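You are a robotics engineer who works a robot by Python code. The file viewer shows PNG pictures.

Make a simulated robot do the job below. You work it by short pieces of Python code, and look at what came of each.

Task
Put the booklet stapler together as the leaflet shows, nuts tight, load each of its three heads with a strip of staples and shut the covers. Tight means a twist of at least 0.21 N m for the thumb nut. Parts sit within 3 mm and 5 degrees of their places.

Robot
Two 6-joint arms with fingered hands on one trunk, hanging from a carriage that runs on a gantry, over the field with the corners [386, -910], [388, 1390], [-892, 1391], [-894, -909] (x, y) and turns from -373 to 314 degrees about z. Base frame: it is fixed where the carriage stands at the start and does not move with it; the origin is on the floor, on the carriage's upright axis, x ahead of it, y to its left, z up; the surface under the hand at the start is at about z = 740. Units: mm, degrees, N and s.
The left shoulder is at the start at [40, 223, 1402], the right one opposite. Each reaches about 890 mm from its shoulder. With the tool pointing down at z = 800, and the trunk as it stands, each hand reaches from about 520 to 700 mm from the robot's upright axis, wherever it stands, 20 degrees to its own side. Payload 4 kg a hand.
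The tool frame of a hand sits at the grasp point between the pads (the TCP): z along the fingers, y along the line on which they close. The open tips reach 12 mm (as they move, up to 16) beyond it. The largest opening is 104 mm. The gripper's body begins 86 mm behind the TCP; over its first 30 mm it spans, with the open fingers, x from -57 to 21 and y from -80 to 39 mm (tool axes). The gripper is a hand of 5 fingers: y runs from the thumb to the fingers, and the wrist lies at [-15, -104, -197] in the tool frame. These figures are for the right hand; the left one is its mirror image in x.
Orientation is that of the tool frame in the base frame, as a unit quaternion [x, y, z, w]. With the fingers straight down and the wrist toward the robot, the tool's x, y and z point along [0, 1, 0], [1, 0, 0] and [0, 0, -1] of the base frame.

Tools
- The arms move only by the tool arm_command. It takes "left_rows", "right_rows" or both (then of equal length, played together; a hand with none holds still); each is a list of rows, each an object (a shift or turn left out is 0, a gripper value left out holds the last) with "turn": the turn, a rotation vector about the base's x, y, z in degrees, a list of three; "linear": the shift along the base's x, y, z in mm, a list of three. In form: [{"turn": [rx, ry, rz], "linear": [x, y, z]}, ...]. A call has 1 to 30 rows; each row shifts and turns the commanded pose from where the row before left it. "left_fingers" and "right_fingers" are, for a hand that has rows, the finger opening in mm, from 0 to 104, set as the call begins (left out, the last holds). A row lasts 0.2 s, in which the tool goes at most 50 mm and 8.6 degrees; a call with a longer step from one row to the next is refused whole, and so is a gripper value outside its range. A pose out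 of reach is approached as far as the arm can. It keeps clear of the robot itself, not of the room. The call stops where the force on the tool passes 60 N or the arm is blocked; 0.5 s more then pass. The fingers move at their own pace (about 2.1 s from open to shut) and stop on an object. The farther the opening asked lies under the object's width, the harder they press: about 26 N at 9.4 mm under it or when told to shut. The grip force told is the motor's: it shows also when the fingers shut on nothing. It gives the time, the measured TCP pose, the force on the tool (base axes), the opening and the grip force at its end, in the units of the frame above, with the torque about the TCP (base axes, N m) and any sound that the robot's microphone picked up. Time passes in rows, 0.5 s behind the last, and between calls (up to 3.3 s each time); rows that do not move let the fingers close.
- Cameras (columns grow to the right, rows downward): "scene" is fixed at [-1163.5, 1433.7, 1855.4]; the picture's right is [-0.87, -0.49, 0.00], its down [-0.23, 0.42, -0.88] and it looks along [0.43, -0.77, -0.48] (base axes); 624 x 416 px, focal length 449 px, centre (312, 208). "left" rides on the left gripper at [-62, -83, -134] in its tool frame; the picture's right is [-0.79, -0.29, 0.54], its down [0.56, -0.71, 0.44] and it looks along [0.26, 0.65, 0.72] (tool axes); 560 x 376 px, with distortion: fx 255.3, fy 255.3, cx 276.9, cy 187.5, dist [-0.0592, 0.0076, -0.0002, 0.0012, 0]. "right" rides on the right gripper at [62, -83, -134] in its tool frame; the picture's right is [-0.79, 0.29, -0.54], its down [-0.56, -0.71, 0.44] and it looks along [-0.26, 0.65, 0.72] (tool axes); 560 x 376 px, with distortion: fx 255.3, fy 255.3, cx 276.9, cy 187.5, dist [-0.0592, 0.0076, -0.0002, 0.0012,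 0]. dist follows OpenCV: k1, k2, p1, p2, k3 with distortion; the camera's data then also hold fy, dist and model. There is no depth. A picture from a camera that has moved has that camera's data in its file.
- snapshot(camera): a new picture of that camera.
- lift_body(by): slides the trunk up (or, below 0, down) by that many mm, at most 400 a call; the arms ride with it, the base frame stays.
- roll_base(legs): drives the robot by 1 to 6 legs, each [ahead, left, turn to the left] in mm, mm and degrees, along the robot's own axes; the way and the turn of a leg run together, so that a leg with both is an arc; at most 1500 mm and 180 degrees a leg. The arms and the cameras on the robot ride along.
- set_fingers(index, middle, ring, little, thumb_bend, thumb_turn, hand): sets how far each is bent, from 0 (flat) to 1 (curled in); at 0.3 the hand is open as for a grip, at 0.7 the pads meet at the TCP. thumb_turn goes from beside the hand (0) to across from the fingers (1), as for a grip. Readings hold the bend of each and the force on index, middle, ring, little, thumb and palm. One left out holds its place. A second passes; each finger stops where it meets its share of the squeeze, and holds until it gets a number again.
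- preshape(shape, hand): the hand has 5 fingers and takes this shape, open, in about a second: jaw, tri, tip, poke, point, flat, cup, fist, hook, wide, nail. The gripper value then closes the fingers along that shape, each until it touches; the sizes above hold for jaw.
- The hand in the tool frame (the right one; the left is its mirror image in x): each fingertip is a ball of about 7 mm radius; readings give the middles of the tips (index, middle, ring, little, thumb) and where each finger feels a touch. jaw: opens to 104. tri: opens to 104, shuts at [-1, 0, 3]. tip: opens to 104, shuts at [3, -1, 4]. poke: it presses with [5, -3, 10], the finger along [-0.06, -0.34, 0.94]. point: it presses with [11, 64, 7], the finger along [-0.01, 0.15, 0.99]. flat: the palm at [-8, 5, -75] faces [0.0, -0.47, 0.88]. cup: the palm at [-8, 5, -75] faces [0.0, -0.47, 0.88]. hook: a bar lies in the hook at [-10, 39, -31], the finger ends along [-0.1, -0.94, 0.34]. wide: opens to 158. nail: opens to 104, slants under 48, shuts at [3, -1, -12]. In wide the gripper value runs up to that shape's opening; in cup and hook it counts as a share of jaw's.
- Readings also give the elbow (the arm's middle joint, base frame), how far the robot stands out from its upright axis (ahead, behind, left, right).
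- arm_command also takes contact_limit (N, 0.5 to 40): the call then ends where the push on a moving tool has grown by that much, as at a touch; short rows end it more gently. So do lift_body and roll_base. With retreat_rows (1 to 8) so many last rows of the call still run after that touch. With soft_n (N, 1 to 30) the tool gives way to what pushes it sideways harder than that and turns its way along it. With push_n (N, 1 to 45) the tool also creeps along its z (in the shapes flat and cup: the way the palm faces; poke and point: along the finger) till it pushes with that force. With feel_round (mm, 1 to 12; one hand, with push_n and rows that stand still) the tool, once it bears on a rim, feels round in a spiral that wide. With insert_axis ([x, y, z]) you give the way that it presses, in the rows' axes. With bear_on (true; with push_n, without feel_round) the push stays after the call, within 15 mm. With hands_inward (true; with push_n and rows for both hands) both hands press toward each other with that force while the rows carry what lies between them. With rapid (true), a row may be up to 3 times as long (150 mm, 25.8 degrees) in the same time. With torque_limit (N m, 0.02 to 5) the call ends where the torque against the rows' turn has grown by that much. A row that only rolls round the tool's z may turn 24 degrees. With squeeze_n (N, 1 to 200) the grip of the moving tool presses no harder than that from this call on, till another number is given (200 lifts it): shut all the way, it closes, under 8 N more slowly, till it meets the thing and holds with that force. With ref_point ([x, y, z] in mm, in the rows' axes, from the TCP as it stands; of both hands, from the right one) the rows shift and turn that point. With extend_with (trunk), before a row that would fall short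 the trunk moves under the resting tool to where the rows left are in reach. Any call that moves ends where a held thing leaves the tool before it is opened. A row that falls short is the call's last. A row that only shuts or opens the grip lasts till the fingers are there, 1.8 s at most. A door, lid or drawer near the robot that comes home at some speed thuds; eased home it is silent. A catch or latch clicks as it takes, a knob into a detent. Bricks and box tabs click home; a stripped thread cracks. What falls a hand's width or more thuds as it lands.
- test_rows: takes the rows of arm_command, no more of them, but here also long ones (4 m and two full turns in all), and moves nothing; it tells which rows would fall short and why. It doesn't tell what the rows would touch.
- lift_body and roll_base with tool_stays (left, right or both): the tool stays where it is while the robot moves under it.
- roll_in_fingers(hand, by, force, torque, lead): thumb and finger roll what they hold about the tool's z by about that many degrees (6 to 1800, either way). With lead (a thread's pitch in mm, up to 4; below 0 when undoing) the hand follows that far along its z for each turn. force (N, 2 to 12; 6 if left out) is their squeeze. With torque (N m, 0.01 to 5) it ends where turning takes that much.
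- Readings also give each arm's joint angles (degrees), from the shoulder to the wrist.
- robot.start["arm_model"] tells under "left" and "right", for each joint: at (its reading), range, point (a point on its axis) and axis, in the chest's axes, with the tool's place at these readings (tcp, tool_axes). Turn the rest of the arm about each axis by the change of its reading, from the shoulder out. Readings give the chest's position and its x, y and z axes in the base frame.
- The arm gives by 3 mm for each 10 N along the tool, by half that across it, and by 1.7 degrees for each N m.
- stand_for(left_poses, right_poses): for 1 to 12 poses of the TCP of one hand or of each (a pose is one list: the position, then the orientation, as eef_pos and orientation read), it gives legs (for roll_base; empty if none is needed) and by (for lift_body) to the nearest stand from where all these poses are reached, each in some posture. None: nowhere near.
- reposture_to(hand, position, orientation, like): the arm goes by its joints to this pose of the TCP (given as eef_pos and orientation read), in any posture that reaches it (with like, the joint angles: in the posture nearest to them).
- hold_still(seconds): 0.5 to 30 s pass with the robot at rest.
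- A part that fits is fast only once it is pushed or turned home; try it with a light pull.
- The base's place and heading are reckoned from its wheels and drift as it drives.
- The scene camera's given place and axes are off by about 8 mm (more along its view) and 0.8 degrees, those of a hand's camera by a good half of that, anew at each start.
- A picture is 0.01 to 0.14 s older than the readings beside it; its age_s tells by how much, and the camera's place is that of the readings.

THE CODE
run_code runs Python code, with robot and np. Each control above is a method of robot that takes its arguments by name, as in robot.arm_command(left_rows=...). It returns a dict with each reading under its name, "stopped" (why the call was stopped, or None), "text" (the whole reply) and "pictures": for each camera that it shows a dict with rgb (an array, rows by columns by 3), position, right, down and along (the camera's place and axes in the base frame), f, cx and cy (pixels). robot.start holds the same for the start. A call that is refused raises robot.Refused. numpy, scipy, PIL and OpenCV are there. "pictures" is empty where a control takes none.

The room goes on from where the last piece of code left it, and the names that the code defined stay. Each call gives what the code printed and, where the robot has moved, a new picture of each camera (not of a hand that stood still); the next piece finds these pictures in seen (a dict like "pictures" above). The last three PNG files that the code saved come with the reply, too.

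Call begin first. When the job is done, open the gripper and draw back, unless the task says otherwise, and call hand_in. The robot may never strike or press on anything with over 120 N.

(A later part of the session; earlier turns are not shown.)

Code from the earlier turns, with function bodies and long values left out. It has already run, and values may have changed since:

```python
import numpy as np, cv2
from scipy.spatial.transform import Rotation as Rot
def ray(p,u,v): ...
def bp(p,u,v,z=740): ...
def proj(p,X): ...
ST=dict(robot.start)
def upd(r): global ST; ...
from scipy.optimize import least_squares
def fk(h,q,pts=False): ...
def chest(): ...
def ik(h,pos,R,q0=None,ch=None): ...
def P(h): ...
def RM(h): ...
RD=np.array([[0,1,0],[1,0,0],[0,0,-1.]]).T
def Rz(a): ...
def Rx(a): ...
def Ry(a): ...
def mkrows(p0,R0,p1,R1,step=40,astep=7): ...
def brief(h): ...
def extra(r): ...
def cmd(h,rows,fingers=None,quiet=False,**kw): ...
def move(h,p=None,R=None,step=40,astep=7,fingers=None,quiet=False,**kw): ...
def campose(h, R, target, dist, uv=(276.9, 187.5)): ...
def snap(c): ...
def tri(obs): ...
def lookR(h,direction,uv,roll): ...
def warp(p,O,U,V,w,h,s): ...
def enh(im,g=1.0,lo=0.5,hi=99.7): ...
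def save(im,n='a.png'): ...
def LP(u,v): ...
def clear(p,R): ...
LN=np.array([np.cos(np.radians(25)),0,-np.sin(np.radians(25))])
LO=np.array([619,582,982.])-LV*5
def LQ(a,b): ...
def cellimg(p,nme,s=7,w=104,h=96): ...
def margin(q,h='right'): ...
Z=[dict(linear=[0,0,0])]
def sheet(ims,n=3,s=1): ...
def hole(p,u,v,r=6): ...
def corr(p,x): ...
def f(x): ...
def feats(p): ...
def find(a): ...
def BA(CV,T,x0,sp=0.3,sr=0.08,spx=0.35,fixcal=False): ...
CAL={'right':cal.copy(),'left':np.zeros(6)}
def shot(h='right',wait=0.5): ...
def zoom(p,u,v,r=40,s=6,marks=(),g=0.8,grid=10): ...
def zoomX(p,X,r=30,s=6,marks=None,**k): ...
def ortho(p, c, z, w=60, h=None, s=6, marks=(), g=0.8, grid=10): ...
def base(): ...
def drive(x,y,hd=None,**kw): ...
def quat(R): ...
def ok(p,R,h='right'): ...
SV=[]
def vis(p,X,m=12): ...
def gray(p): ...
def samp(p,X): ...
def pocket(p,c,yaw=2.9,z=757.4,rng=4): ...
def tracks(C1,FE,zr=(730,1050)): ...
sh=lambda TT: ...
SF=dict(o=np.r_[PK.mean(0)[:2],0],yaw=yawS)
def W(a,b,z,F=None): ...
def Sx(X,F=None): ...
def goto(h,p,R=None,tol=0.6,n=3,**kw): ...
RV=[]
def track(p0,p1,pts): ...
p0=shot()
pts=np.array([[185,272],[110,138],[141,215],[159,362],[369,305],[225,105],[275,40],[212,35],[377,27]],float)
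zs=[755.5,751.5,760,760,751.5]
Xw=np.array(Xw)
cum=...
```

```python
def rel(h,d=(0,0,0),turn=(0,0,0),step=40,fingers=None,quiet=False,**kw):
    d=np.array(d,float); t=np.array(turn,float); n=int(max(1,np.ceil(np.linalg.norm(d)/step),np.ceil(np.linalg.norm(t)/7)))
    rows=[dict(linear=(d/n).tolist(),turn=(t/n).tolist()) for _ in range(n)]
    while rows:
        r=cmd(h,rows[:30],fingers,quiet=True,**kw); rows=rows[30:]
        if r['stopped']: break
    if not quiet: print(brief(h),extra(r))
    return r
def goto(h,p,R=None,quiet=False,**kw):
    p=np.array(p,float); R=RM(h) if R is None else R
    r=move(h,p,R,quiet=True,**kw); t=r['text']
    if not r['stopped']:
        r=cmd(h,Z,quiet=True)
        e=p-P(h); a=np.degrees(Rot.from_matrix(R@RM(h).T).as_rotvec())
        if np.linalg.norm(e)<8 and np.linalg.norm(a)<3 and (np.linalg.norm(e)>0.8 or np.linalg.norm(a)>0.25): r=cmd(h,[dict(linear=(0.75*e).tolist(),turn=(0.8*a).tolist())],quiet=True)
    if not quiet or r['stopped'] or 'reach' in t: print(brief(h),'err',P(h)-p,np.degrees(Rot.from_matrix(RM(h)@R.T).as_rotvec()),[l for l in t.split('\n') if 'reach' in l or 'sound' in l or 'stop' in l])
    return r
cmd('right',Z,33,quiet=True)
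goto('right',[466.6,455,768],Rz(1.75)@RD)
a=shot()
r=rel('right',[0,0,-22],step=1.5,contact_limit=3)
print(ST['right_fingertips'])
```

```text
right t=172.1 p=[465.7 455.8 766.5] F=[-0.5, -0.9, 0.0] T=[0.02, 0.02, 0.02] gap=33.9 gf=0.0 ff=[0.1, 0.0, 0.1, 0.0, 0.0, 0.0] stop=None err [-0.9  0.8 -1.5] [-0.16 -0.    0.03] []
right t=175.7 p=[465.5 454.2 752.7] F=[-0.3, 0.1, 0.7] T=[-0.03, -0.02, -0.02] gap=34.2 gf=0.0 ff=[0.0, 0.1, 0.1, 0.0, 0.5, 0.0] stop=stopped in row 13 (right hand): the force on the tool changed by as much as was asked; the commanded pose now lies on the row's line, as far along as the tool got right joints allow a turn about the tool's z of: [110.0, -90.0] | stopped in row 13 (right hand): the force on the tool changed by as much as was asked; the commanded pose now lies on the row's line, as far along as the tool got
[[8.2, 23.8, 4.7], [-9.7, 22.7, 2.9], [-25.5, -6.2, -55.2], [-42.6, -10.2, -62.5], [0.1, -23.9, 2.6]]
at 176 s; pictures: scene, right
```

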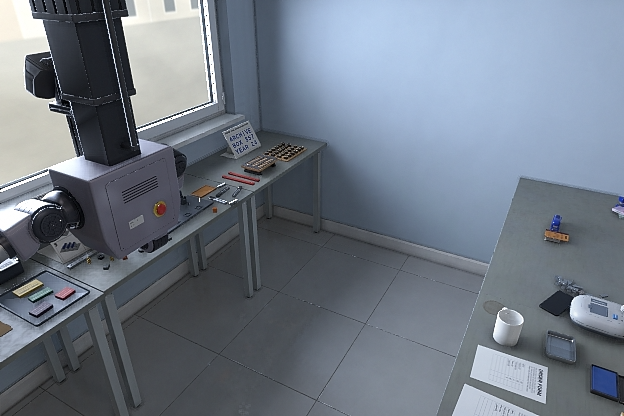

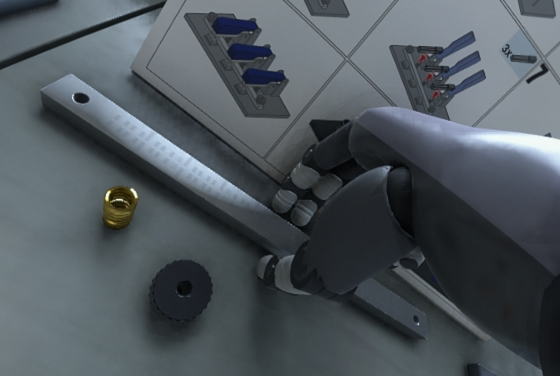

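```python
rel('right',[0.5,0.5,0.8])
r=cmd('right',Z*3,0,squeeze_n=20); print(ST['right_fingertips'])
G0=shot()
rel('right',[0,0,12],step=4); upd(robot.hold_still(seconds=1)); print(brief('right'),ST['right_fingertips'])
G1=shot()
for p in(G0,G1): print(hole(p,80,97,6),hole(p,417,319,5))
```

```text
right t=176.2 p=[466.  453.5 752.8] F=[0.2, -0.3, -0.1] T=[0.02, -0.02, 0.04] gap=33.9 gf=0.1 ff=[0.0, 0.1, 0.0, 0.1, 0.0, 0.0] stop=None right joints allow a turn about the tool's z of: [110.0, -90.0]
right t=177.9 p=[465.7 453.6 752.3] F=[1.0, 0.9, -0.2] T=[0.0, -0.02, 0.02] gap=17.2 gf=20.0 ff=[9.0, 8.9, 0.1, 0.0, 18.1, 0.1] stop=None right joints allow a turn about the tool's z of: [110.0, -90.0]
[[6.9, 14.6, 2.1], [-9.9, 14.7, 2.9], [-26.0, -6.7, -60.9], [-41.9, -10.4, -66.2], [-0.4, -14.1, 1.7]]
right t=179.4 p=[465.4 455.  764.2] F=[0.2, 0.1, -2.5] T=[0.03, 0.02, -0.02] gap=16.5 gf=19.9 ff=[9.1, 9.0, 0.0, 0.0, 18.0, 0.0] stop=None right joints allow a turn about the tool's z of: [40.0, -90.0]
right t=180.4 p=[465.4 455.  763.9] F=[0.9, 0.4, -1.0] T=[-0.01, -0.01, -0.02] gap=16.5 gf=20.3 ff=[9.0, 9.0, 0.1, 0.0, 17.9, 0.0] stop=None [[6.9, 14.6, 2.1], [-9.9, 14.7, 2.9], [-27.0, -5.3, -66.0], [-42.8, -7.1, -70.9], [-0.4, -14.1, 1.7]]
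(np.float64(82.29569895863443), np.float64(97.5489844916467)) (np.float64(414.8246492945535), np.float64(318.35045089711673))
(np.float64(82.77648747696533), np.float64(94.77518267336232)) (np.float64(412.99756335527564), np.float64(319.26072124622925))
at 181 s; pictures: scene, right
```

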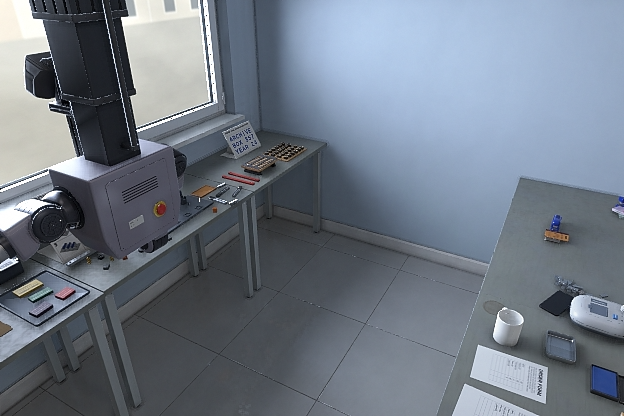

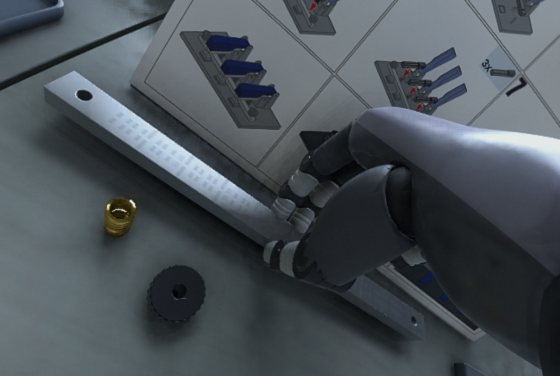

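```python
def toolcam(p,h='right'):
    # camera in the tool frame
    Mc=np.stack([[-0.79,0.29,-0.54],[-0.56,-0.71,0.44],[-0.26,0.65,0.72]],1)
    q={k:p[k] for k in('rgb','f','fy','cx','cy','dist')}
    q['position']=CAMT[h][0]; q['right'],q['down'],q['along']=CAMT[h][1].T
    return corr(q,CAL[h])
allp=SV+RV+[G0,G1]
Ms=[p['tR'].T@np.stack([p['raw'][k] for k in('right','down','along')],1) for p in allp]; ts=[p['tR'].T@(p['raw']['position']-p['tp']) for p in allp]
CAMT={'right':(np.median(ts,0),Rot.from_matrix(np.array(Ms)).mean().as_matrix())}; print(CAMT,np.std(ts,0))
def railpose(p,a,b,zc=1.0):
    c=toolcam(p); o,d1=ray(c,*hole(p,*a,6)); o,d2=ray(c,*hole(p,*b,5))
    s_=least_squares(lambda t:[np.linalg.norm(t[0]*d1-t[1]*d2)-280,(o+(t[0]*d1+t[1]*d2)/2)[2]-zc],[170,250])
    return o+s_.x[0]*d1,o+s_.x[1]*d2
print(railpose(G0,(82,97),(415,318)),railpose(G1,(82,95),(413,319)))
rel('right',[-30,0,60],step=12); G2=shot()
print(railpose(G2,(82,95),(413,319)),railpose(G2,(82,95),(413,319),2))
save(np.hstack([zoom(G2,82,95,40,6),zoom(G2,400,315,40,6),zoom(G2,290,225,40,6)]))
```

```text
{'right': (array([  61.97,  -82.45, -134.24]), array([[-0.79, -0.56, -0.26],
       [ 0.29, -0.71,  0.65],
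       [-0.54,  0.44,  0.72]]))} [0.86 0.69 0.91]
(array([139.95,   1.42,   0.29]), array([-140.04,    1.73,    1.71])) (array([140.01,   2.12,  -1.32]), array([-139.95,    1.07,    3.32]))
right t=183.2 p=[436.2 455.9 826. ] F=[0.4, 0.5, -3.0] T=[-0.02, 0.01, 0.03] gap=16.1 gf=19.8 ff=[9.2, 8.3, 0.1, 0.0, 17.5, 0.0] stop=None right joints allow a turn about the tool's z of: [20.0, -150.0]
(array([140.54,   4.6 ,  -0.84]), array([-139.37,   -1.77,    2.84])) (array([142.54,   6.98,   2.53]), array([-137.3 ,   -2.64,    1.47]))
at 184 s; pictures: scene, right, a.png
```

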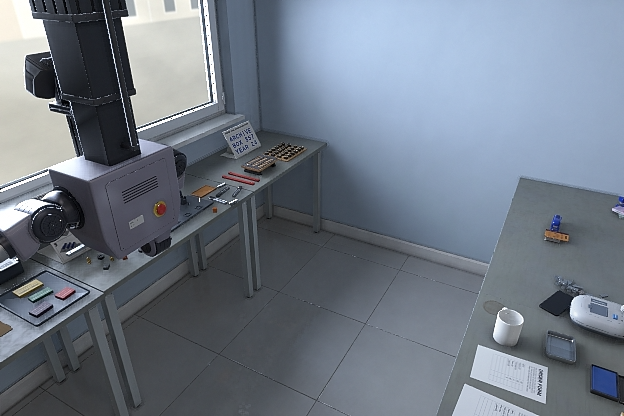

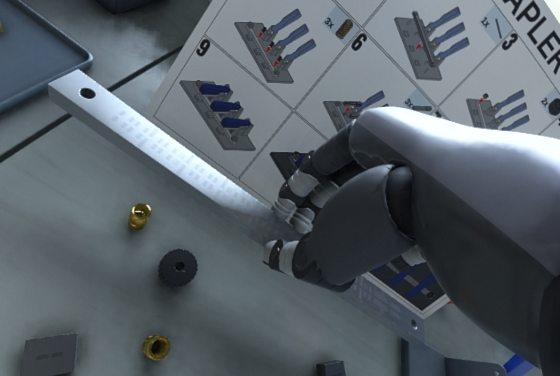

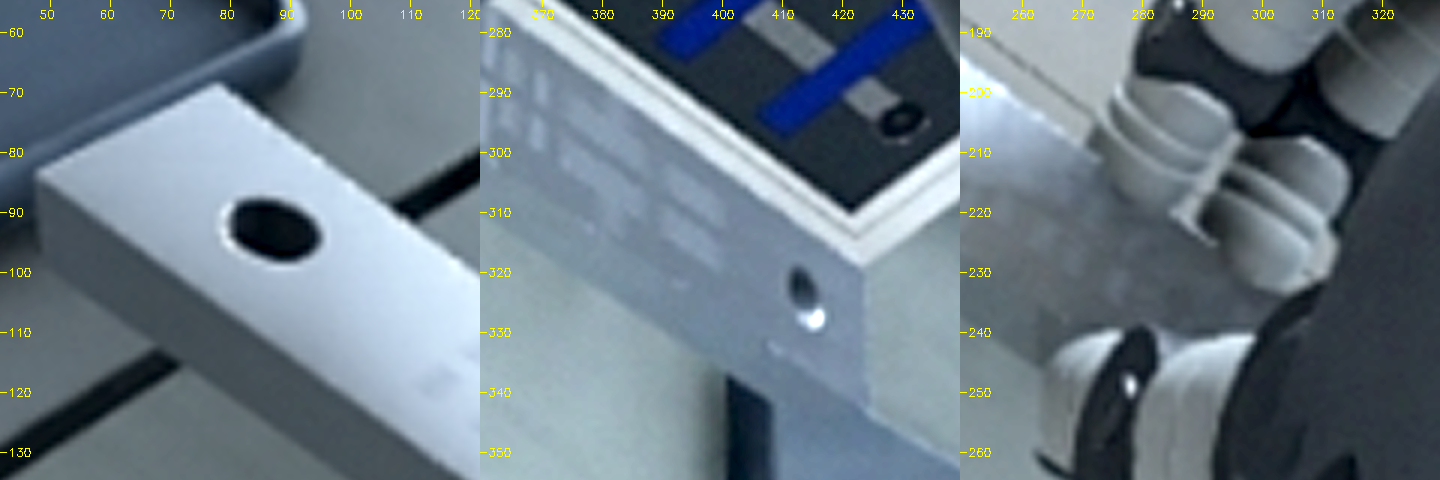

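```python
CAMT['right']=(np.array([62.2,-82.7,-133.8]),CAMT['right'][1])
rel('right',[-50,-20,20],step=12)
drive(-160,320,0)
G3=shot()
def register(p,F=None,show=True,ks=(0,1,2),rng=4):
    F=SF if F is None else F; A=[];B=[]
    for k in ks:
        b=85-85*k
        if all(vis(p,W(a,b+bb,758,F),2) for a in(-15,15) for bb in(-17,17)):
            X,sc=pocket(p,W(0,b,758,F),F['yaw'],758,rng)
            if show: print('  pocket',k,Sx(X,F)-[0,b,0],round(sc,2))
            if sc>0.33: A.append(b);B.append(X[:2])
    if not A: return None
    A=np.array(A,float);B=np.array(B); yaw=F['yaw']
    if len(A)>1:
        d=B[0]-B[-1]; yaw=np.degrees(np.arctan2(-d[0],d[1]))
    o=(B-np.outer(A,Rz(yaw)[:2,1])).mean(0)
    return dict(o=np.r_[o,0],yaw=yaw)
print(railpose(G3,(87,93),(413,323)))
```

```text
right t=185.1 p=[385.2 435.2 844.3] F=[-0.2, -0.1, -1.2] T=[0.0, 0.03, 0.0] gap=16.1 gf=20.5 ff=[9.2, 8.2, 0.1, 0.0, 17.5, 0.0] stop=None right joints allow a turn about the tool's z of: [20.0, -100.0]
base [-160.9   319.3    -0.17] R [336.7  58.8 844.8] L [ 304.6  742.1 1052.3] None 
(array([139.09,   2.44,  -0.81]), array([-140.87,   -0.84,    2.81]))
at 188 s; pictures: scene, right, left
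```

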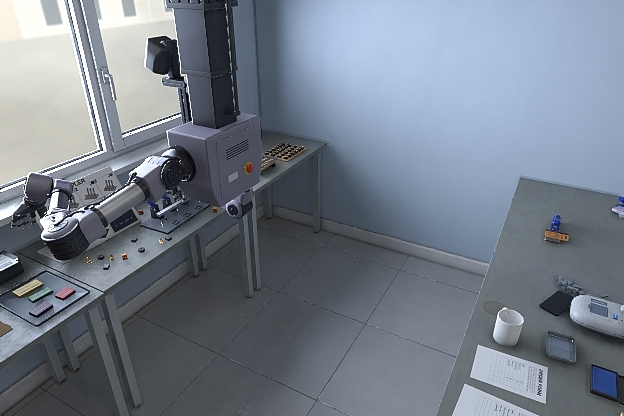

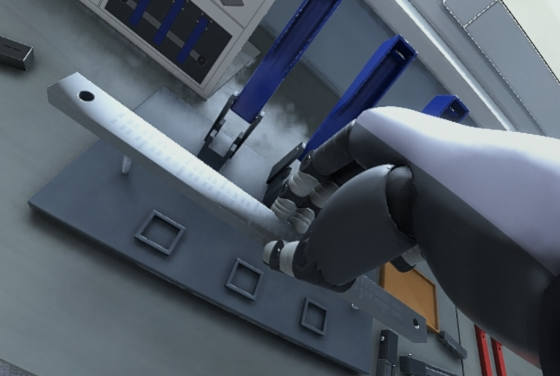

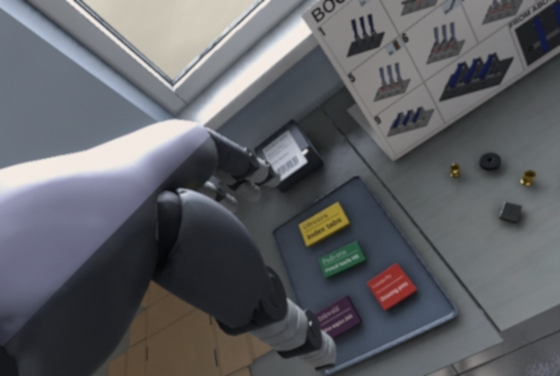

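```python
F=register(G3); print(F); SF=F
goto('right',W(32,0,803),Rz(SF['yaw']+0.3)@RD,step=12)
G4=shot(); F=register(G4); print(F)
def showrail(p,F):
    ims=[]
    for b in(140,-140):
        m=[[W(33,b,779.5,F),W(33,b,753,F)],W(33,b,791.5,F),W(33,b,p['tp'][2]-1,F)]
        ims.append(zoomX(p,W(33,b,785,F),40,8,marks=m))
    save(np.hstack(ims))
showrail(G4,F)
```

```text
pocket 0 [ -0.9   -0.05 758.  ] 0.57
{'o': array([330.15,  39.27,   0.  ]), 'yaw': np.float64(2.8677886384633022)}
right t=191.2 p=[360.5  40.8 801.6] F=[0.3, -0.6, -0.9] T=[0.02, 0.05, 0.0] gap=16.7 gf=20.3 ff=[8.3, 8.7, 0.0, 0.1, 16.9, 0.1] stop=None err [-1.61 -0.07 -1.4 ] [ 0.08 -0.08 -0.25] []
  pocket 0 [  1.2   0.3 758. ] 0.76
  pocket 2 [  0.4    1.55 758.  ] 0.58
{'o': array([330.91,  40.23,   0.  ]), 'yaw': np.float64(2.596166237111305)}
at 192 s; pictures: scene, right, a.png
```

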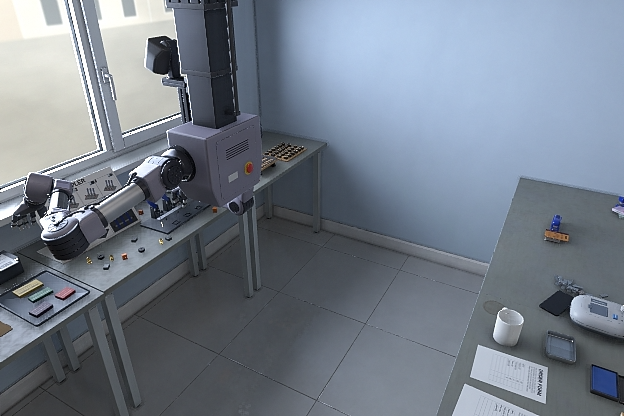

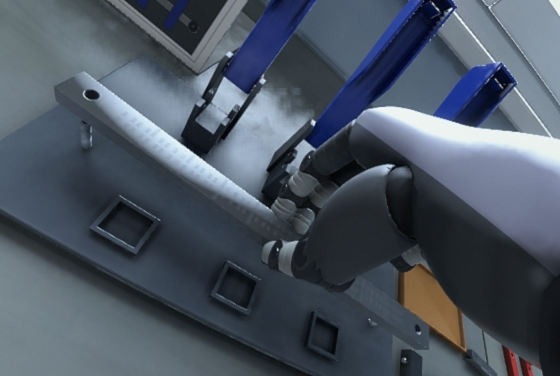

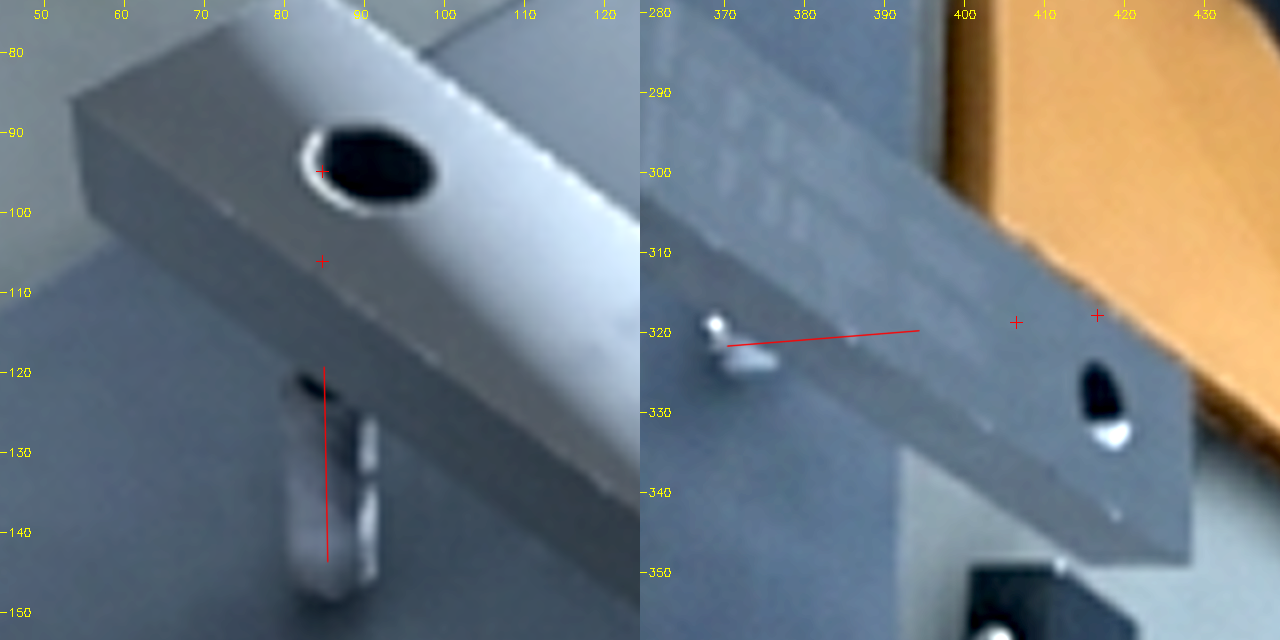

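```python
def railpose2(p,a,b):
    c=toolcam(p); o,d1=ray(c,*a); o,d2=ray(c,*b)
    def f(t):
        A=o+t[0]*d1;B=o+t[1]*d2; m=(A+B)/2
        return [(np.linalg.norm(A-B)-280)/0.4,(m[2]-1)/1,m[0]/0.6]
    s_=least_squares(f,[170,250]); return o+s_.x[0]*d1,o+s_.x[1]*d2
print(ST['right_fingertips'])
print(railpose2(G4,(90.6,94.8),(417.5,329)))
for i in range(3):
    upd(robot.hold_still(seconds=2)); g=shot(wait=0); print(track(G4,g,np.array([[90.6,94.8],[417.5,329]])),ST['right_fingertips'][:2],ST['right_finger forces'])
```

```text
[[6.9, 14.6, 2.1], [-10.0, 13.9, 3.2], [-27.0, -5.3, -66.0], [-42.8, -7.1, -70.9], [1.4, -14.6, 3.0]]
(array([139.81,   6.7 ,   2.01]), array([-139.83,   -7.12,    0.11]))
[[ 84.16  98.79]
 [417.05 322.18]] [[6.9, 14.6, 2.1], [-9.9, 14.8, 2.8]] [8.0, 9.7, 0.1, 0.0, 17.7, 0.0]
[[ 88.39  95.92]
 [417.15 326.65]] [[6.9, 14.6, 2.1], [-9.6, 13.9, 2.6]] [8.7, 8.6, 0.0, 0.0, 17.3, 0.0]
[[ 83.94  97.13]
 [415.31 322.37]] [[6.9, 14.6, 2.1], [-10.4, 14.8, 3.2]] [8.9, 8.4, 0.1, 0.0, 17.4, 0.1]
at 198 s; pictures: scene
```

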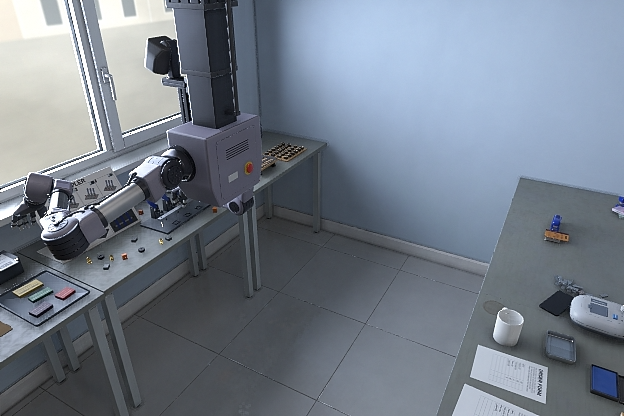

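```python
def watch(n=8,dt=0.5):
    for i in range(n):
        r=upd(robot.hold_still(seconds=dt)); g=shot(wait=0); print(ST['clock'],hole(g,87,96,12),ST['right_bend'],ST['right_finger forces'],ST['right_finger_gap'])
watch()
```

```text
198.2 (np.float64(84.50101362600496), np.float64(96.79639001336238)) [0.65, 0.65, 1.0, 1.0, 0.64, 1.0] [9.0, 8.3, 0.1, 0.0, 17.5, 0.0] 16.4
198.7 (np.float64(84.57984967787729), np.float64(96.57373580818387)) [0.65, 0.65, 1.0, 1.0, 0.64, 1.0] [8.9, 8.4, 0.1, 0.0, 17.3, 0.0] 16.4
199.2 (np.float64(84.5438682378001), np.float64(96.61964608816521)) [0.65, 0.65, 1.0, 1.0, 0.64, 1.0] [9.1, 8.4, 0.1, 0.1, 17.4, 0.0] 16.4
199.7 (np.float64(84.49645374986866), np.float64(96.7074821027394)) [0.65, 0.65, 1.0, 1.0, 0.64, 1.0] [9.0, 8.3, 0.1, 0.1, 17.4, 0.1] 16.4
200.2 (np.float64(84.51688750365624), np.float64(96.69588538898358)) [0.65, 0.65, 1.0, 1.0, 0.64, 1.0] [9.0, 8.4, 0.0, 0.0, 17.4, 0.0] 16.4
200.7 (np.float64(84.59050226250946), np.float64(96.54686719471425)) [0.65, 0.65, 1.0, 1.0, 0.64, 1.0] [9.1, 8.4, 0.0, 0.0, 17.5, 0.0] 16.4
201.2 (np.float64(84.51539071398821), np.float64(96.67304016149848)) [0.65, 0.65, 1.0, 1.0, 0.64, 1.0] [9.0, 8.4, 0.0, 0.1, 17.4, 0.0] 16.4
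201.8 (np.float64(87.74132350123976), np.float64(94.99888711368952)) [0.65, 0.65, 1.0, 1.0, 0.64, 1.0] [9.3, 8.0, 0.0, 0.0, 17.3, 0.0] 16.5
at 202 s; pictures: scene
```

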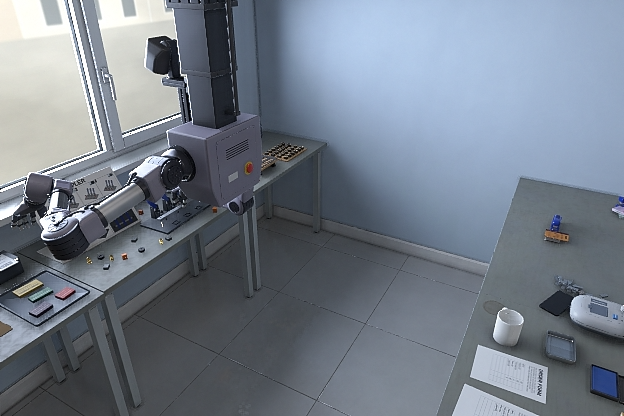

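```python
cmd('right',Z*3,11,squeeze_n=200)
watch(12,1.0)
```

```text
right t=202.8 p=[360.3  40.9 801.9] F=[0.6, -0.4, -2.1] T=[0.0, 0.0, 0.0] gap=15.1 gf=11.3 ff=[5.6, 5.1, 0.0, 0.1, 10.8, 0.0] stop=None right joints allow a turn about the tool's z of: [60.0, -120.0]
203.8 (np.float64(85.98109225690102), np.float64(95.77293830135079)) [0.65, 0.65, 1.0, 1.0, 0.65, 1.0] [7.4, 6.4, 0.0, 0.0, 13.9, 0.0] 16.4
204.8 (np.float64(84.85818396884174), np.float64(93.66412063480574)) [0.65, 0.64, 1.0, 1.0, 0.65, 1.0] [6.4, 6.0, 0.0, 0.0, 12.4, 0.1] 15.2
205.8 (np.float64(87.88140417691076), np.float64(94.17567994670321)) [0.65, 0.65, 1.0, 1.0, 0.65, 1.0] [5.9, 5.2, 0.0, 0.0, 11.0, 0.1] 15.4
206.8 (np.float64(87.85402020773665), np.float64(94.19220455039743)) [0.65, 0.65, 1.0, 1.0, 0.65, 1.0] [5.8, 5.2, 0.0, 0.0, 10.9, 0.0] 15.4
207.8 (np.float64(81.37881362932859), np.float64(97.3708687309506)) [0.65, 0.64, 1.0, 1.0, 0.65, 1.0] [5.2, 5.8, 0.0, 0.0, 11.1, 0.0] 15.3
208.8 (np.float64(83.34230073839414), np.float64(100.9375195061753)) [0.64, 0.64, 1.0, 1.0, 0.65, 1.0] [5.0, 5.5, 0.1, 0.1, 10.7, 0.0] 14.9
209.8 (np.float64(85.67162111577638), np.float64(99.17187017699885)) [0.64, 0.65, 1.0, 1.0, 0.65, 1.0] [4.5, 4.6, 0.0, 0.0, 9.0, 0.0] 14.9
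210.8 (np.float64(85.14778579987694), np.float64(99.45839274776058)) [0.64, 0.65, 1.0, 1.0, 0.65, 1.0] [4.4, 4.4, 0.1, 0.0, 9.1, 0.0] 14.9
211.8 (np.float64(85.09080717872588), np.float64(99.4965625884113)) [0.64, 0.65, 1.0, 1.0, 0.65, 1.0] [4.4, 4.5, 0.0, 0.0, 8.9, 0.1] 14.9
212.8 (np.float64(85.24745077303518), np.float64(99.35822785909144)) [0.64, 0.65, 1.0, 1.0, 0.65, 1.0] [4.6, 4.5, 0.0, 0.0, 9.0, 0.0] 14.9
213.8 (np.float64(85.07179767564008), np.float64(99.47857957504115)) [0.64, 0.65, 1.0, 1.0, 0.65, 1.0] [4.4, 4.5, 0.1, 0.1, 9.1, 0.1] 14.9
214.8 (np.float64(85.09810440484499), np.float64(99.47659409707435)) [0.64, 0.65, 1.0, 1.0, 0.65, 1.0] [4.5, 4.6, 0.0, 0.0, 9.0, 0.0] 14.9
at 215 s; pictures: scene
```

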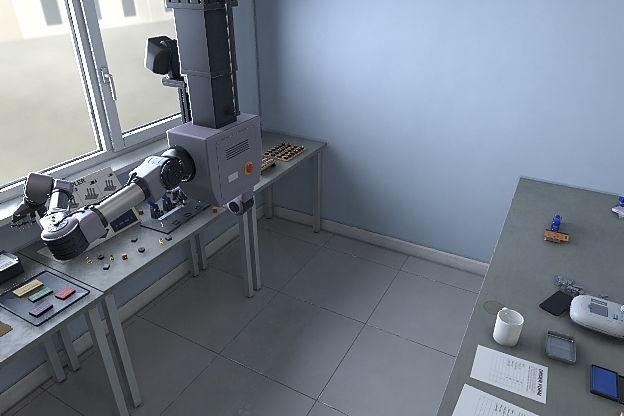

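```python
G5=shot(); print(brief('right'),ST['right_fingertips']); print([l for l in ST['text'].split('\n') if 'touch' in l])
save(np.hstack([zoom(G5,82,105,40,6),zoom(G5,400,320,40,6),zoom(G5,290,225,40,6)]))
save(np.hstack([zoom(G4,82,105,40,6),zoom(G4,400,320,40,6),zoom(G4,290,225,40,6)]),'b.png')
print(ST['text'])
```

```text
right t=215.4 p=[360.3  40.9 801.9] F=[0.4, 0.0, -1.6] T=[-0.01, 0.0, -0.03] gap=14.9 gf=10.5 ff=[4.5, 4.5, 0.1, 0.0, 9.0, 0.0] stop=None [[7.6, 15.1, 4.8], [-10.7, 15.3, 3.7], [-27.0, -5.3, -66.0], [-42.8, -7.1, -70.9], [-0.2, -15.5, 2.9]]
['right_touch: [[7.3, 10.7, 3.4], [-9.8, 10.4, 4.3], -, -, [0.8, -10.2, 2.3]]']
clock: 215.4
left_eef_pos: [304.6, 742.1, 1052.5]
left_orientation: [0.708, 0.706, -0.002, 0.001]
left_force: [0.0, -0.3, 1.0]
left_mean force: [-0.11, 0.07, -0.02]
left_ft_torque: [0.02, -0.01, 0.0]
left_finger_gap: 103.5
left_gripper_force: 0.1
left_shape: jaw
left_bend: [0.3, 0.3, 0.3, 0.3, 0.3, 0.98]
left_finger forces: [0.0, 0.2, 0.0, 0.0, 0.1, 0.1]
left_fingertips: [[-11.4, 59.0, 2.9], [10.7, 58.9, 3.9], [31.2, 59.2, 0.9], [55.0, 55.2, -18.3], [-0.6, -58.8, 1.8]]
left_joint angles: [-4.5, 79.0, 0.0, 129.0, 54.6, -64.8, 43.1]
left_elbow: [-94.3, 880.1, 1213.1]
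right_eef_pos: [360.3, 40.9, 801.9]
right_orientation: [0.689, 0.725, 0.001, 0.0]
right_force: [0.4, 0.0, -1.6]
right_mean force: [-0.34, -0.11, -2.35]
right_ft_torque: [-0.01, 0.0, -0.03]
right_finger_gap: 14.9
right_gripper_force: 10.5
right_shape: tri
right_bend: [0.64, 0.65, 1.0, 1.0, 0.65, 1.0]
right_finger forces: [4.5, 4.5, 0.1, 0.0, 9.0, 0.0]
right_fingertips: [[7.6, 15.1, 4.8], [-10.7, 15.3, 3.7], [-27.0, -5.3, -66.0], [-42.8, -7.1, -70.9], [-0.2, -15.5, 2.9]]
right_touch: [[7.3, 10.7, 3.4], [-9.8, 10.4, 4.3], -, -, [0.8, -10.2, 2.3]]
right_joint angles: [7.3, 2.3, 0.0, 99.3, 4.3, -69.6, -2.8]
right_elbow: [-48.8, 85.0, 942.4]
trunk travel left (down, up): [-453.0, 347.0]
robot x, y, heading: [-157.9, 323.6, -0.4]
stands out: [578.0, 94.0, 636.0, 338.0]
chest position: [-160.9, 319.1, 1280.8]
chest axes: [[1.0, -0.0029, -0.0001], [0.0029, 1.0, 0.0001], [0.0001, -0.0001, 1.0]]
at 215 s; pictures: scene, a.png, b.png
```

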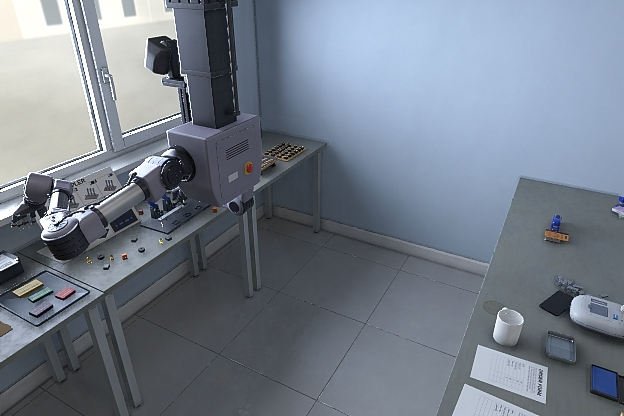

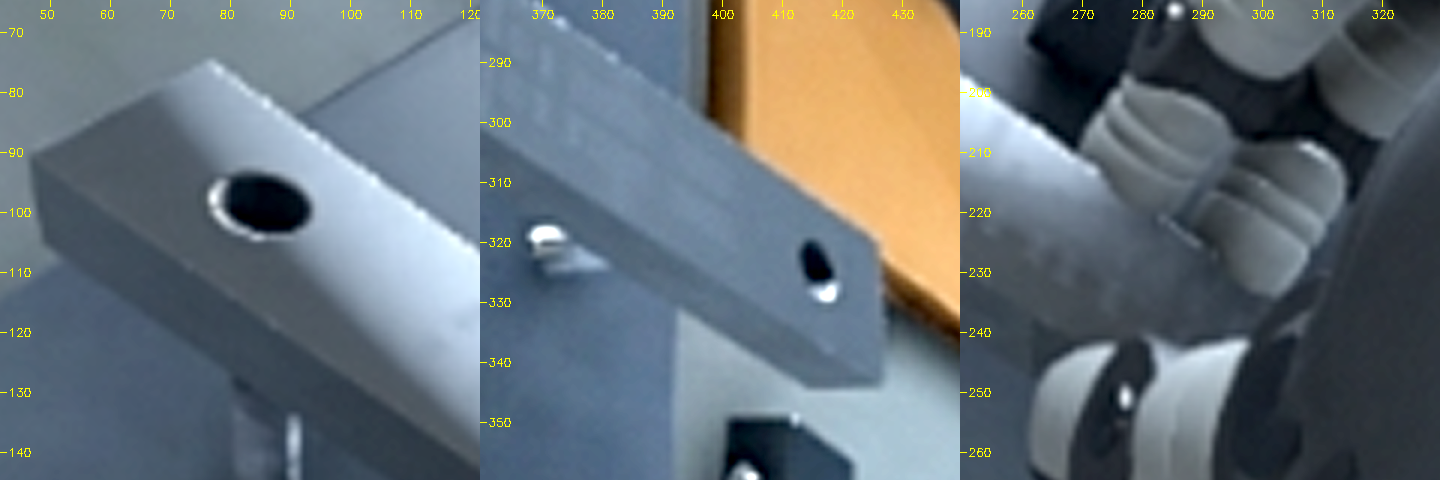

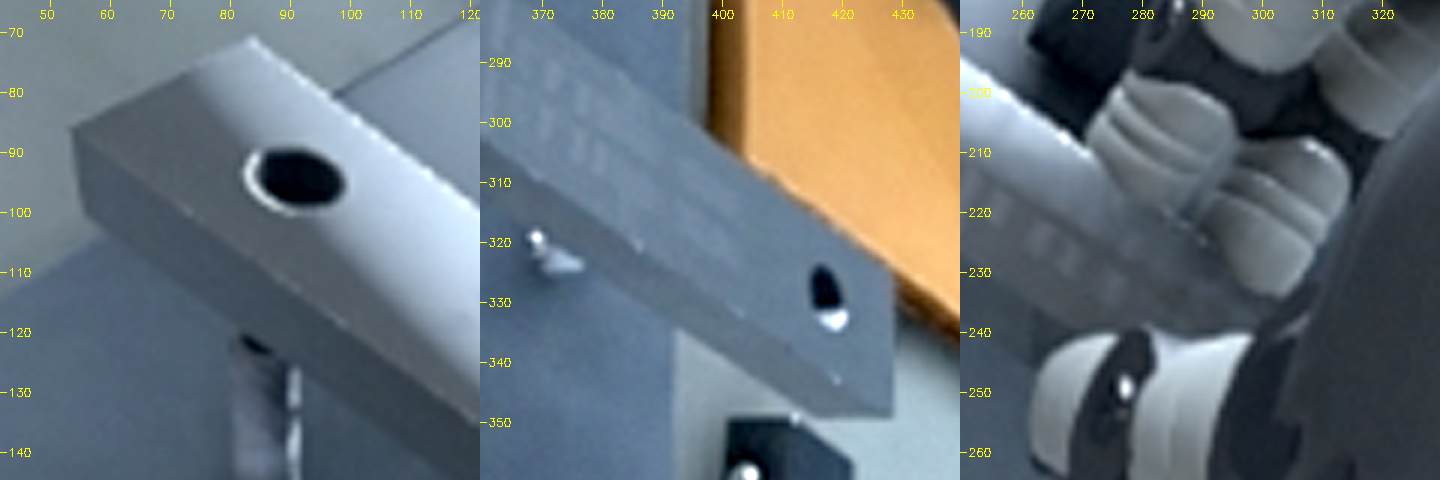

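```python
def touches(h='right'):
    import re
    l=[l for l in ST['text'].split('\n') if l.startswith(h+'_touch')]
    return [np.array(eval(m)) for m in re.findall(r'\[[-0-9., ]+\]',l[0])] if l else []
def railW(p,a,b,yc=0.15):
    c=toolcam(p); o,d1=ray(c,*a); o,d2=ray(c,*b)
    def f(t):
        A=o+t[0]*d1;B=o+t[1]*d2; m=(A+B)/2
        return [(np.linalg.norm(A-B)-280)/0.4,(m[2]-1.5)/1,m[0]/0.7,(m[1]-yc)/0.6]
    s_=least_squares(f,[170,250]); print('tool',o+s_.x[0]*d1,o+s_.x[1]*d2,s_.fun)
    o,d1=ray(p,*a); o,d2=ray(p,*b); return o+s_.x[0]*d1,o+s_.x[1]*d2
def pockets_fit(p,F):
    return register(p,F)
F=register(G5,SF); print(F)
A,B=railW(G5,(85,99.3),(416.5,325)); print(Sx(A,F),Sx(B,F))
for k,b in enumerate((85,0,-85)): X,sc=pocket(G5,W(0,b,758,F),F['yaw'],758); print(Sx(X,F),sc)
```

```text
pocket 0 [  1.25   0.3  758.  ] 0.71
  pocket 2 [  0.7   1.5 758. ] 0.61
{'o': array([331.08,  40.21,   0.  ]), 'yaw': np.float64(2.6811028137298636)}
tool [140.15   2.97   3.33] [-139.81   -3.96    0.85] [ 0.14  0.59  0.24 -1.07]
[ 32.61 139.4  798.22] [  27.35 -140.61  800.05]
[ -0.   84.4 758. ] 0.706024891062361
[  0.2  -0.  758. ] 0.6516288639107768
[ -0.  -84.4 758. ] 0.6107173968770371
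at 215 s; pictures: none, as the robot has not moved
```

```python
SF=F
rel('right',Rz(SF['yaw'])@[3.0,0.5,-4],[0,0,1.07])
def railcheck(prev,a,b):
    g=shot(); F=register(g,SF)
    q=track(prev,g,np.array([a,b])); print(q,touches())
    A,B=railW(g,q[0],q[1]); print(Sx(A,F),Sx(B,F)); showrail(g,F); return g,q,F
G6,q,F=railcheck(G5,(85,99.3),(416.5,325))
```

```text
right t=216.0 p=[363.6  41.8 796.1] F=[-0.2, 0.2, -3.5] T=[0.01, -0.01, -0.02] gap=14.9 gf=10.7 ff=[4.5, 4.5, 0.0, 0.0, 9.0, 0.0] stop=None right joints allow a turn about the tool's z of: [60.0, -160.0]
  pocket 0 [  0.75  -0.1  758.  ] 0.8
  pocket 2 [  0.55   0.15 758.  ] 0.52
[[ 85.58  99.15]
 [416.78 325.15]] [array([6.9, 9.6, 4.4]), array([-10.4,   9.9,   4.3]), array([  0.1, -10.6,   3.3])]
tool [140.09   3.33   3.42] [-139.84   -4.08    0.62] [ 0.11  0.52  0.18 -0.87]
[ 32.14 140.68 795.21] [  33.5  -139.35  797.58]
at 216 s; pictures: scene, right, a.png
```

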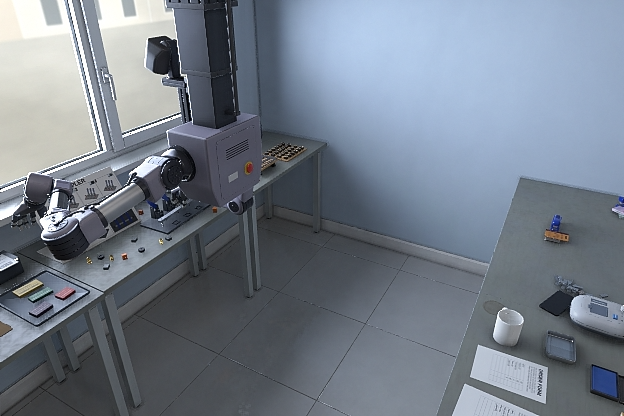

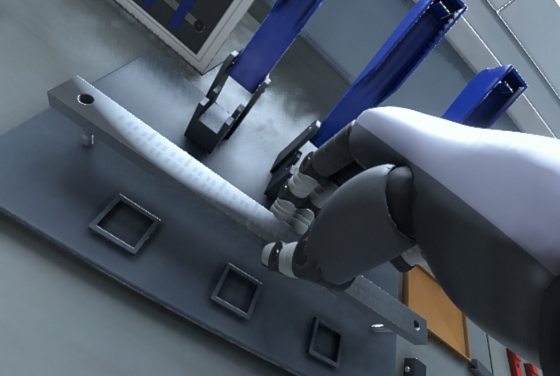

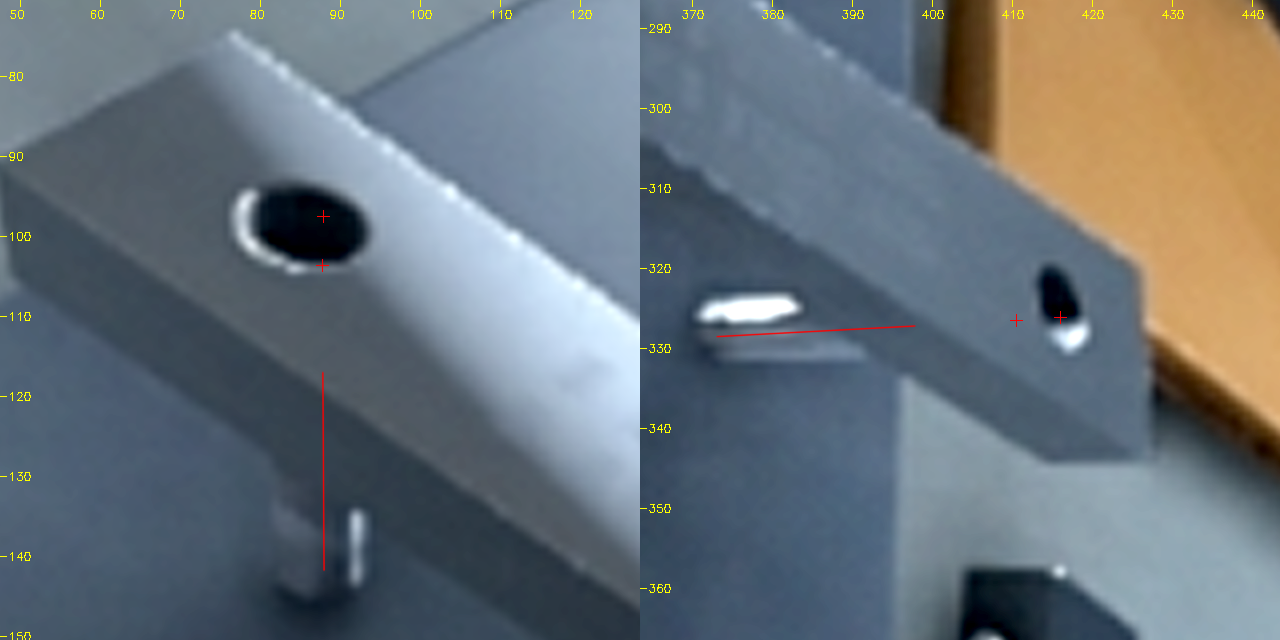

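```python
rel('right',Rz(SF['yaw'])@[0.2,-0.4,0],[0,0,-0.2],quiet=True)
r=rel('right',[0,0,-13],step=1,contact_limit=3)
G7,q,F=railcheck(G6,q[0],q[1]); print(ST.get('right_mean force'))
```

```text
right t=219.8 p=[364.2  41.2 786.5] F=[-0.5, 0.5, -1.9] T=[0.0, -0.02, 0.01] gap=14.9 gf=10.7 ff=[4.4, 4.5, 0.0, 0.0, 8.9, 0.1] stop=None right joints allow a turn about the tool's z of: [60.0, -140.0]
  pocket 0 [ -0.7  -1.9 758. ] 0.9
  pocket 2 [ -0.7   -3.15 758.  ] 0.73
[[ 85.7   98.95]
 [431.57 332.35]] [array([ 7.7, 10.7,  4.7]), array([-9.9,  9.9,  4.5]), array([-0.2, -9.9,  2.8])]
tool [142.     5.68   6.65] [-137.7   -10.97  -12.71] [ 2.15 -4.53  3.07 -4.65]
[ 34.17 142.43 780.91] [  25.88 -137.65  800.04]
[-0.59, 0.11, -1.55]
at 220 s; pictures: scene, right, a.png
```

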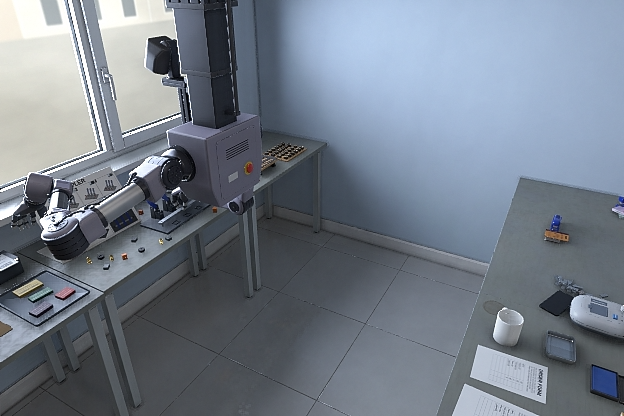

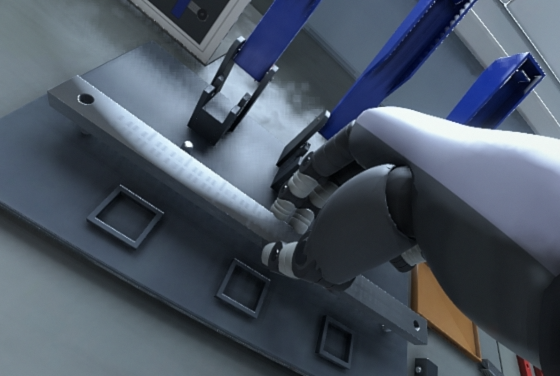

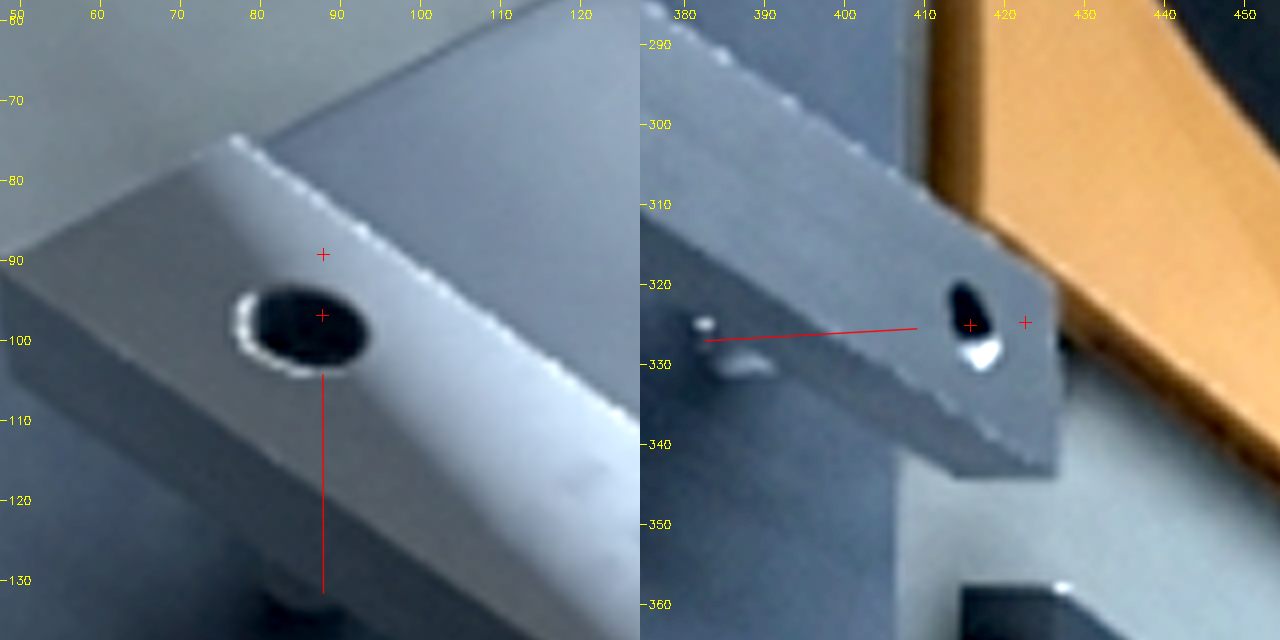

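```python
r=rel('right',[0,0,-20],step=1.5,contact_limit=3)
g=shot(); print(ST.get('right_mean force'),touches(),ST['right_fingertips']); showrail(g,register(g,SF))
```

```text
right t=223.9 p=[364.9  41.3 769.7] F=[0.0, 1.0, -1.1] T=[0.03, -0.01, 0.01] gap=15.2 gf=12.5 ff=[5.8, 5.2, 0.0, 0.0, 12.2, 0.0] stop=stopped in row 14 (right hand): the force on the tool changed by as much as was asked; the commanded pose now lies on the row's line, as far along as the tool got right joints allow a turn about the tool's z of: [160.0, -130.0] | stopped in row 14 (right hand): the force on the tool changed by as much as was asked; the commanded pose now lies on the row's line, as far along as the tool got
[0.38, -0.2, -1.52] [array([ 7. , 10.6,  2.9]), array([-10.3,  10.3,   3.4]), array([  0. , -11.4,   3.1])] [[7.1, 15.8, 3.1], [-10.7, 15.3, 3.7], [-27.0, -5.3, -66.0], [-42.8, -7.1, -70.9], [-0.3, -15.0, 3.1]]
  pocket 0 [  0.85  -1.25 758.  ] 0.8
at 224 s; pictures: scene, right, a.png
```

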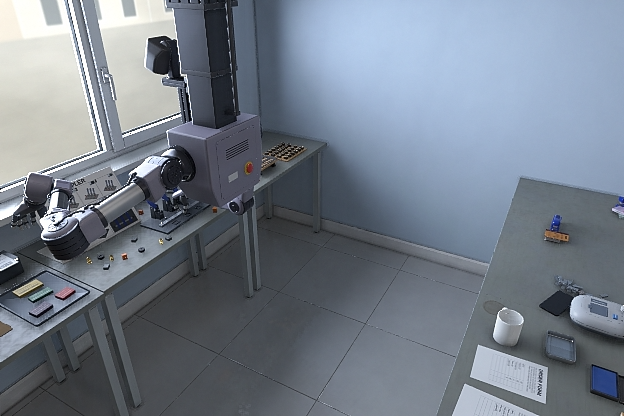

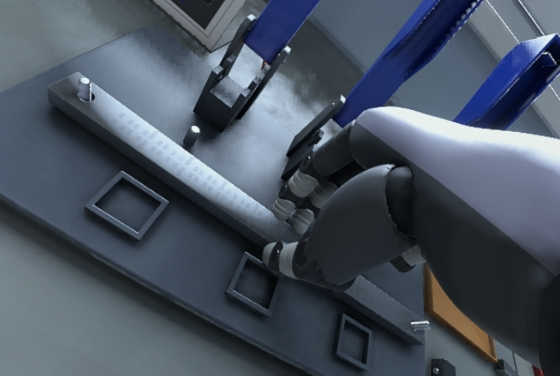

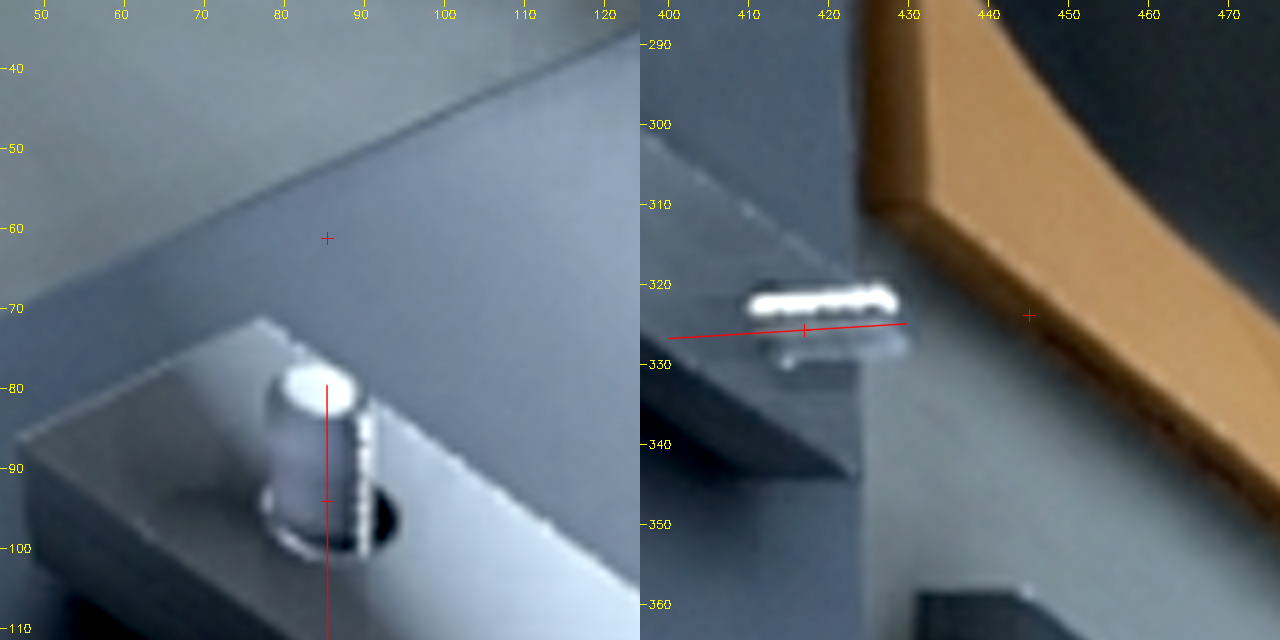

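```python
rel('right',[0,0,0.7],quiet=True)
cmd('right',Z*3,25)
rel('right',[0,0,45],step=8)
goto('right',[350,60,830],Rz(10)@RD)
g=shot(); F=register(g,SF); print(F)
def railbox(F,z0=753,z1=765): return [[W(a,b,z,F) for a,b in((23,155),(43,155),(43,-155),(23,-155),(23,155))] for z in(z0,z1)]
save(np.hstack([zoomX(g,W(33,b,765,F),35,8,marks=railbox(F)+[W(33,b,779.5,F)]) for b in(140,-140)]))
```

```text
right t=226.8 p=[364.4  41.3 770.1] F=[-0.1, -0.6, 0.7] T=[-0.04, 0.0, 0.01] gap=24.2 gf=0.0 ff=[0.7, 0.4, 0.1, 0.0, 1.8, 0.0] stop=None right joints allow a turn about the tool's z of: [160.0, -130.0]
right t=228.5 p=[363.5  41.7 814.4] F=[0.2, 0.1, -0.3] T=[0.01, -0.02, 0.02] gap=25.7 gf=0.0 ff=[0.0, 0.0, 0.2, 0.1, 0.0, 0.0] stop=None right joints allow a turn about the tool's z of: [50.0, -110.0]
right t=230.1 p=[350.3  60.2 829.9] F=[-0.3, -0.1, 0.4] T=[-0.01, -0.01, -0.02] gap=25.7 gf=0.1 ff=[0.1, 0.0, 0.1, 0.0, 0.0, 0.0] stop=None err [ 0.3  0.2 -0.1] [-0.15 -0.18 -0.1 ] []
  pocket 0 [ -0.05  -1.2  758.  ] 0.62
  pocket 2 [  0.1  -2.6 758. ] 0.52
{'o': array([331.2 ,  38.32,   0.  ]), 'yaw': np.float64(2.731244965030218)}
at 231 s; pictures: scene, right, a.png
```

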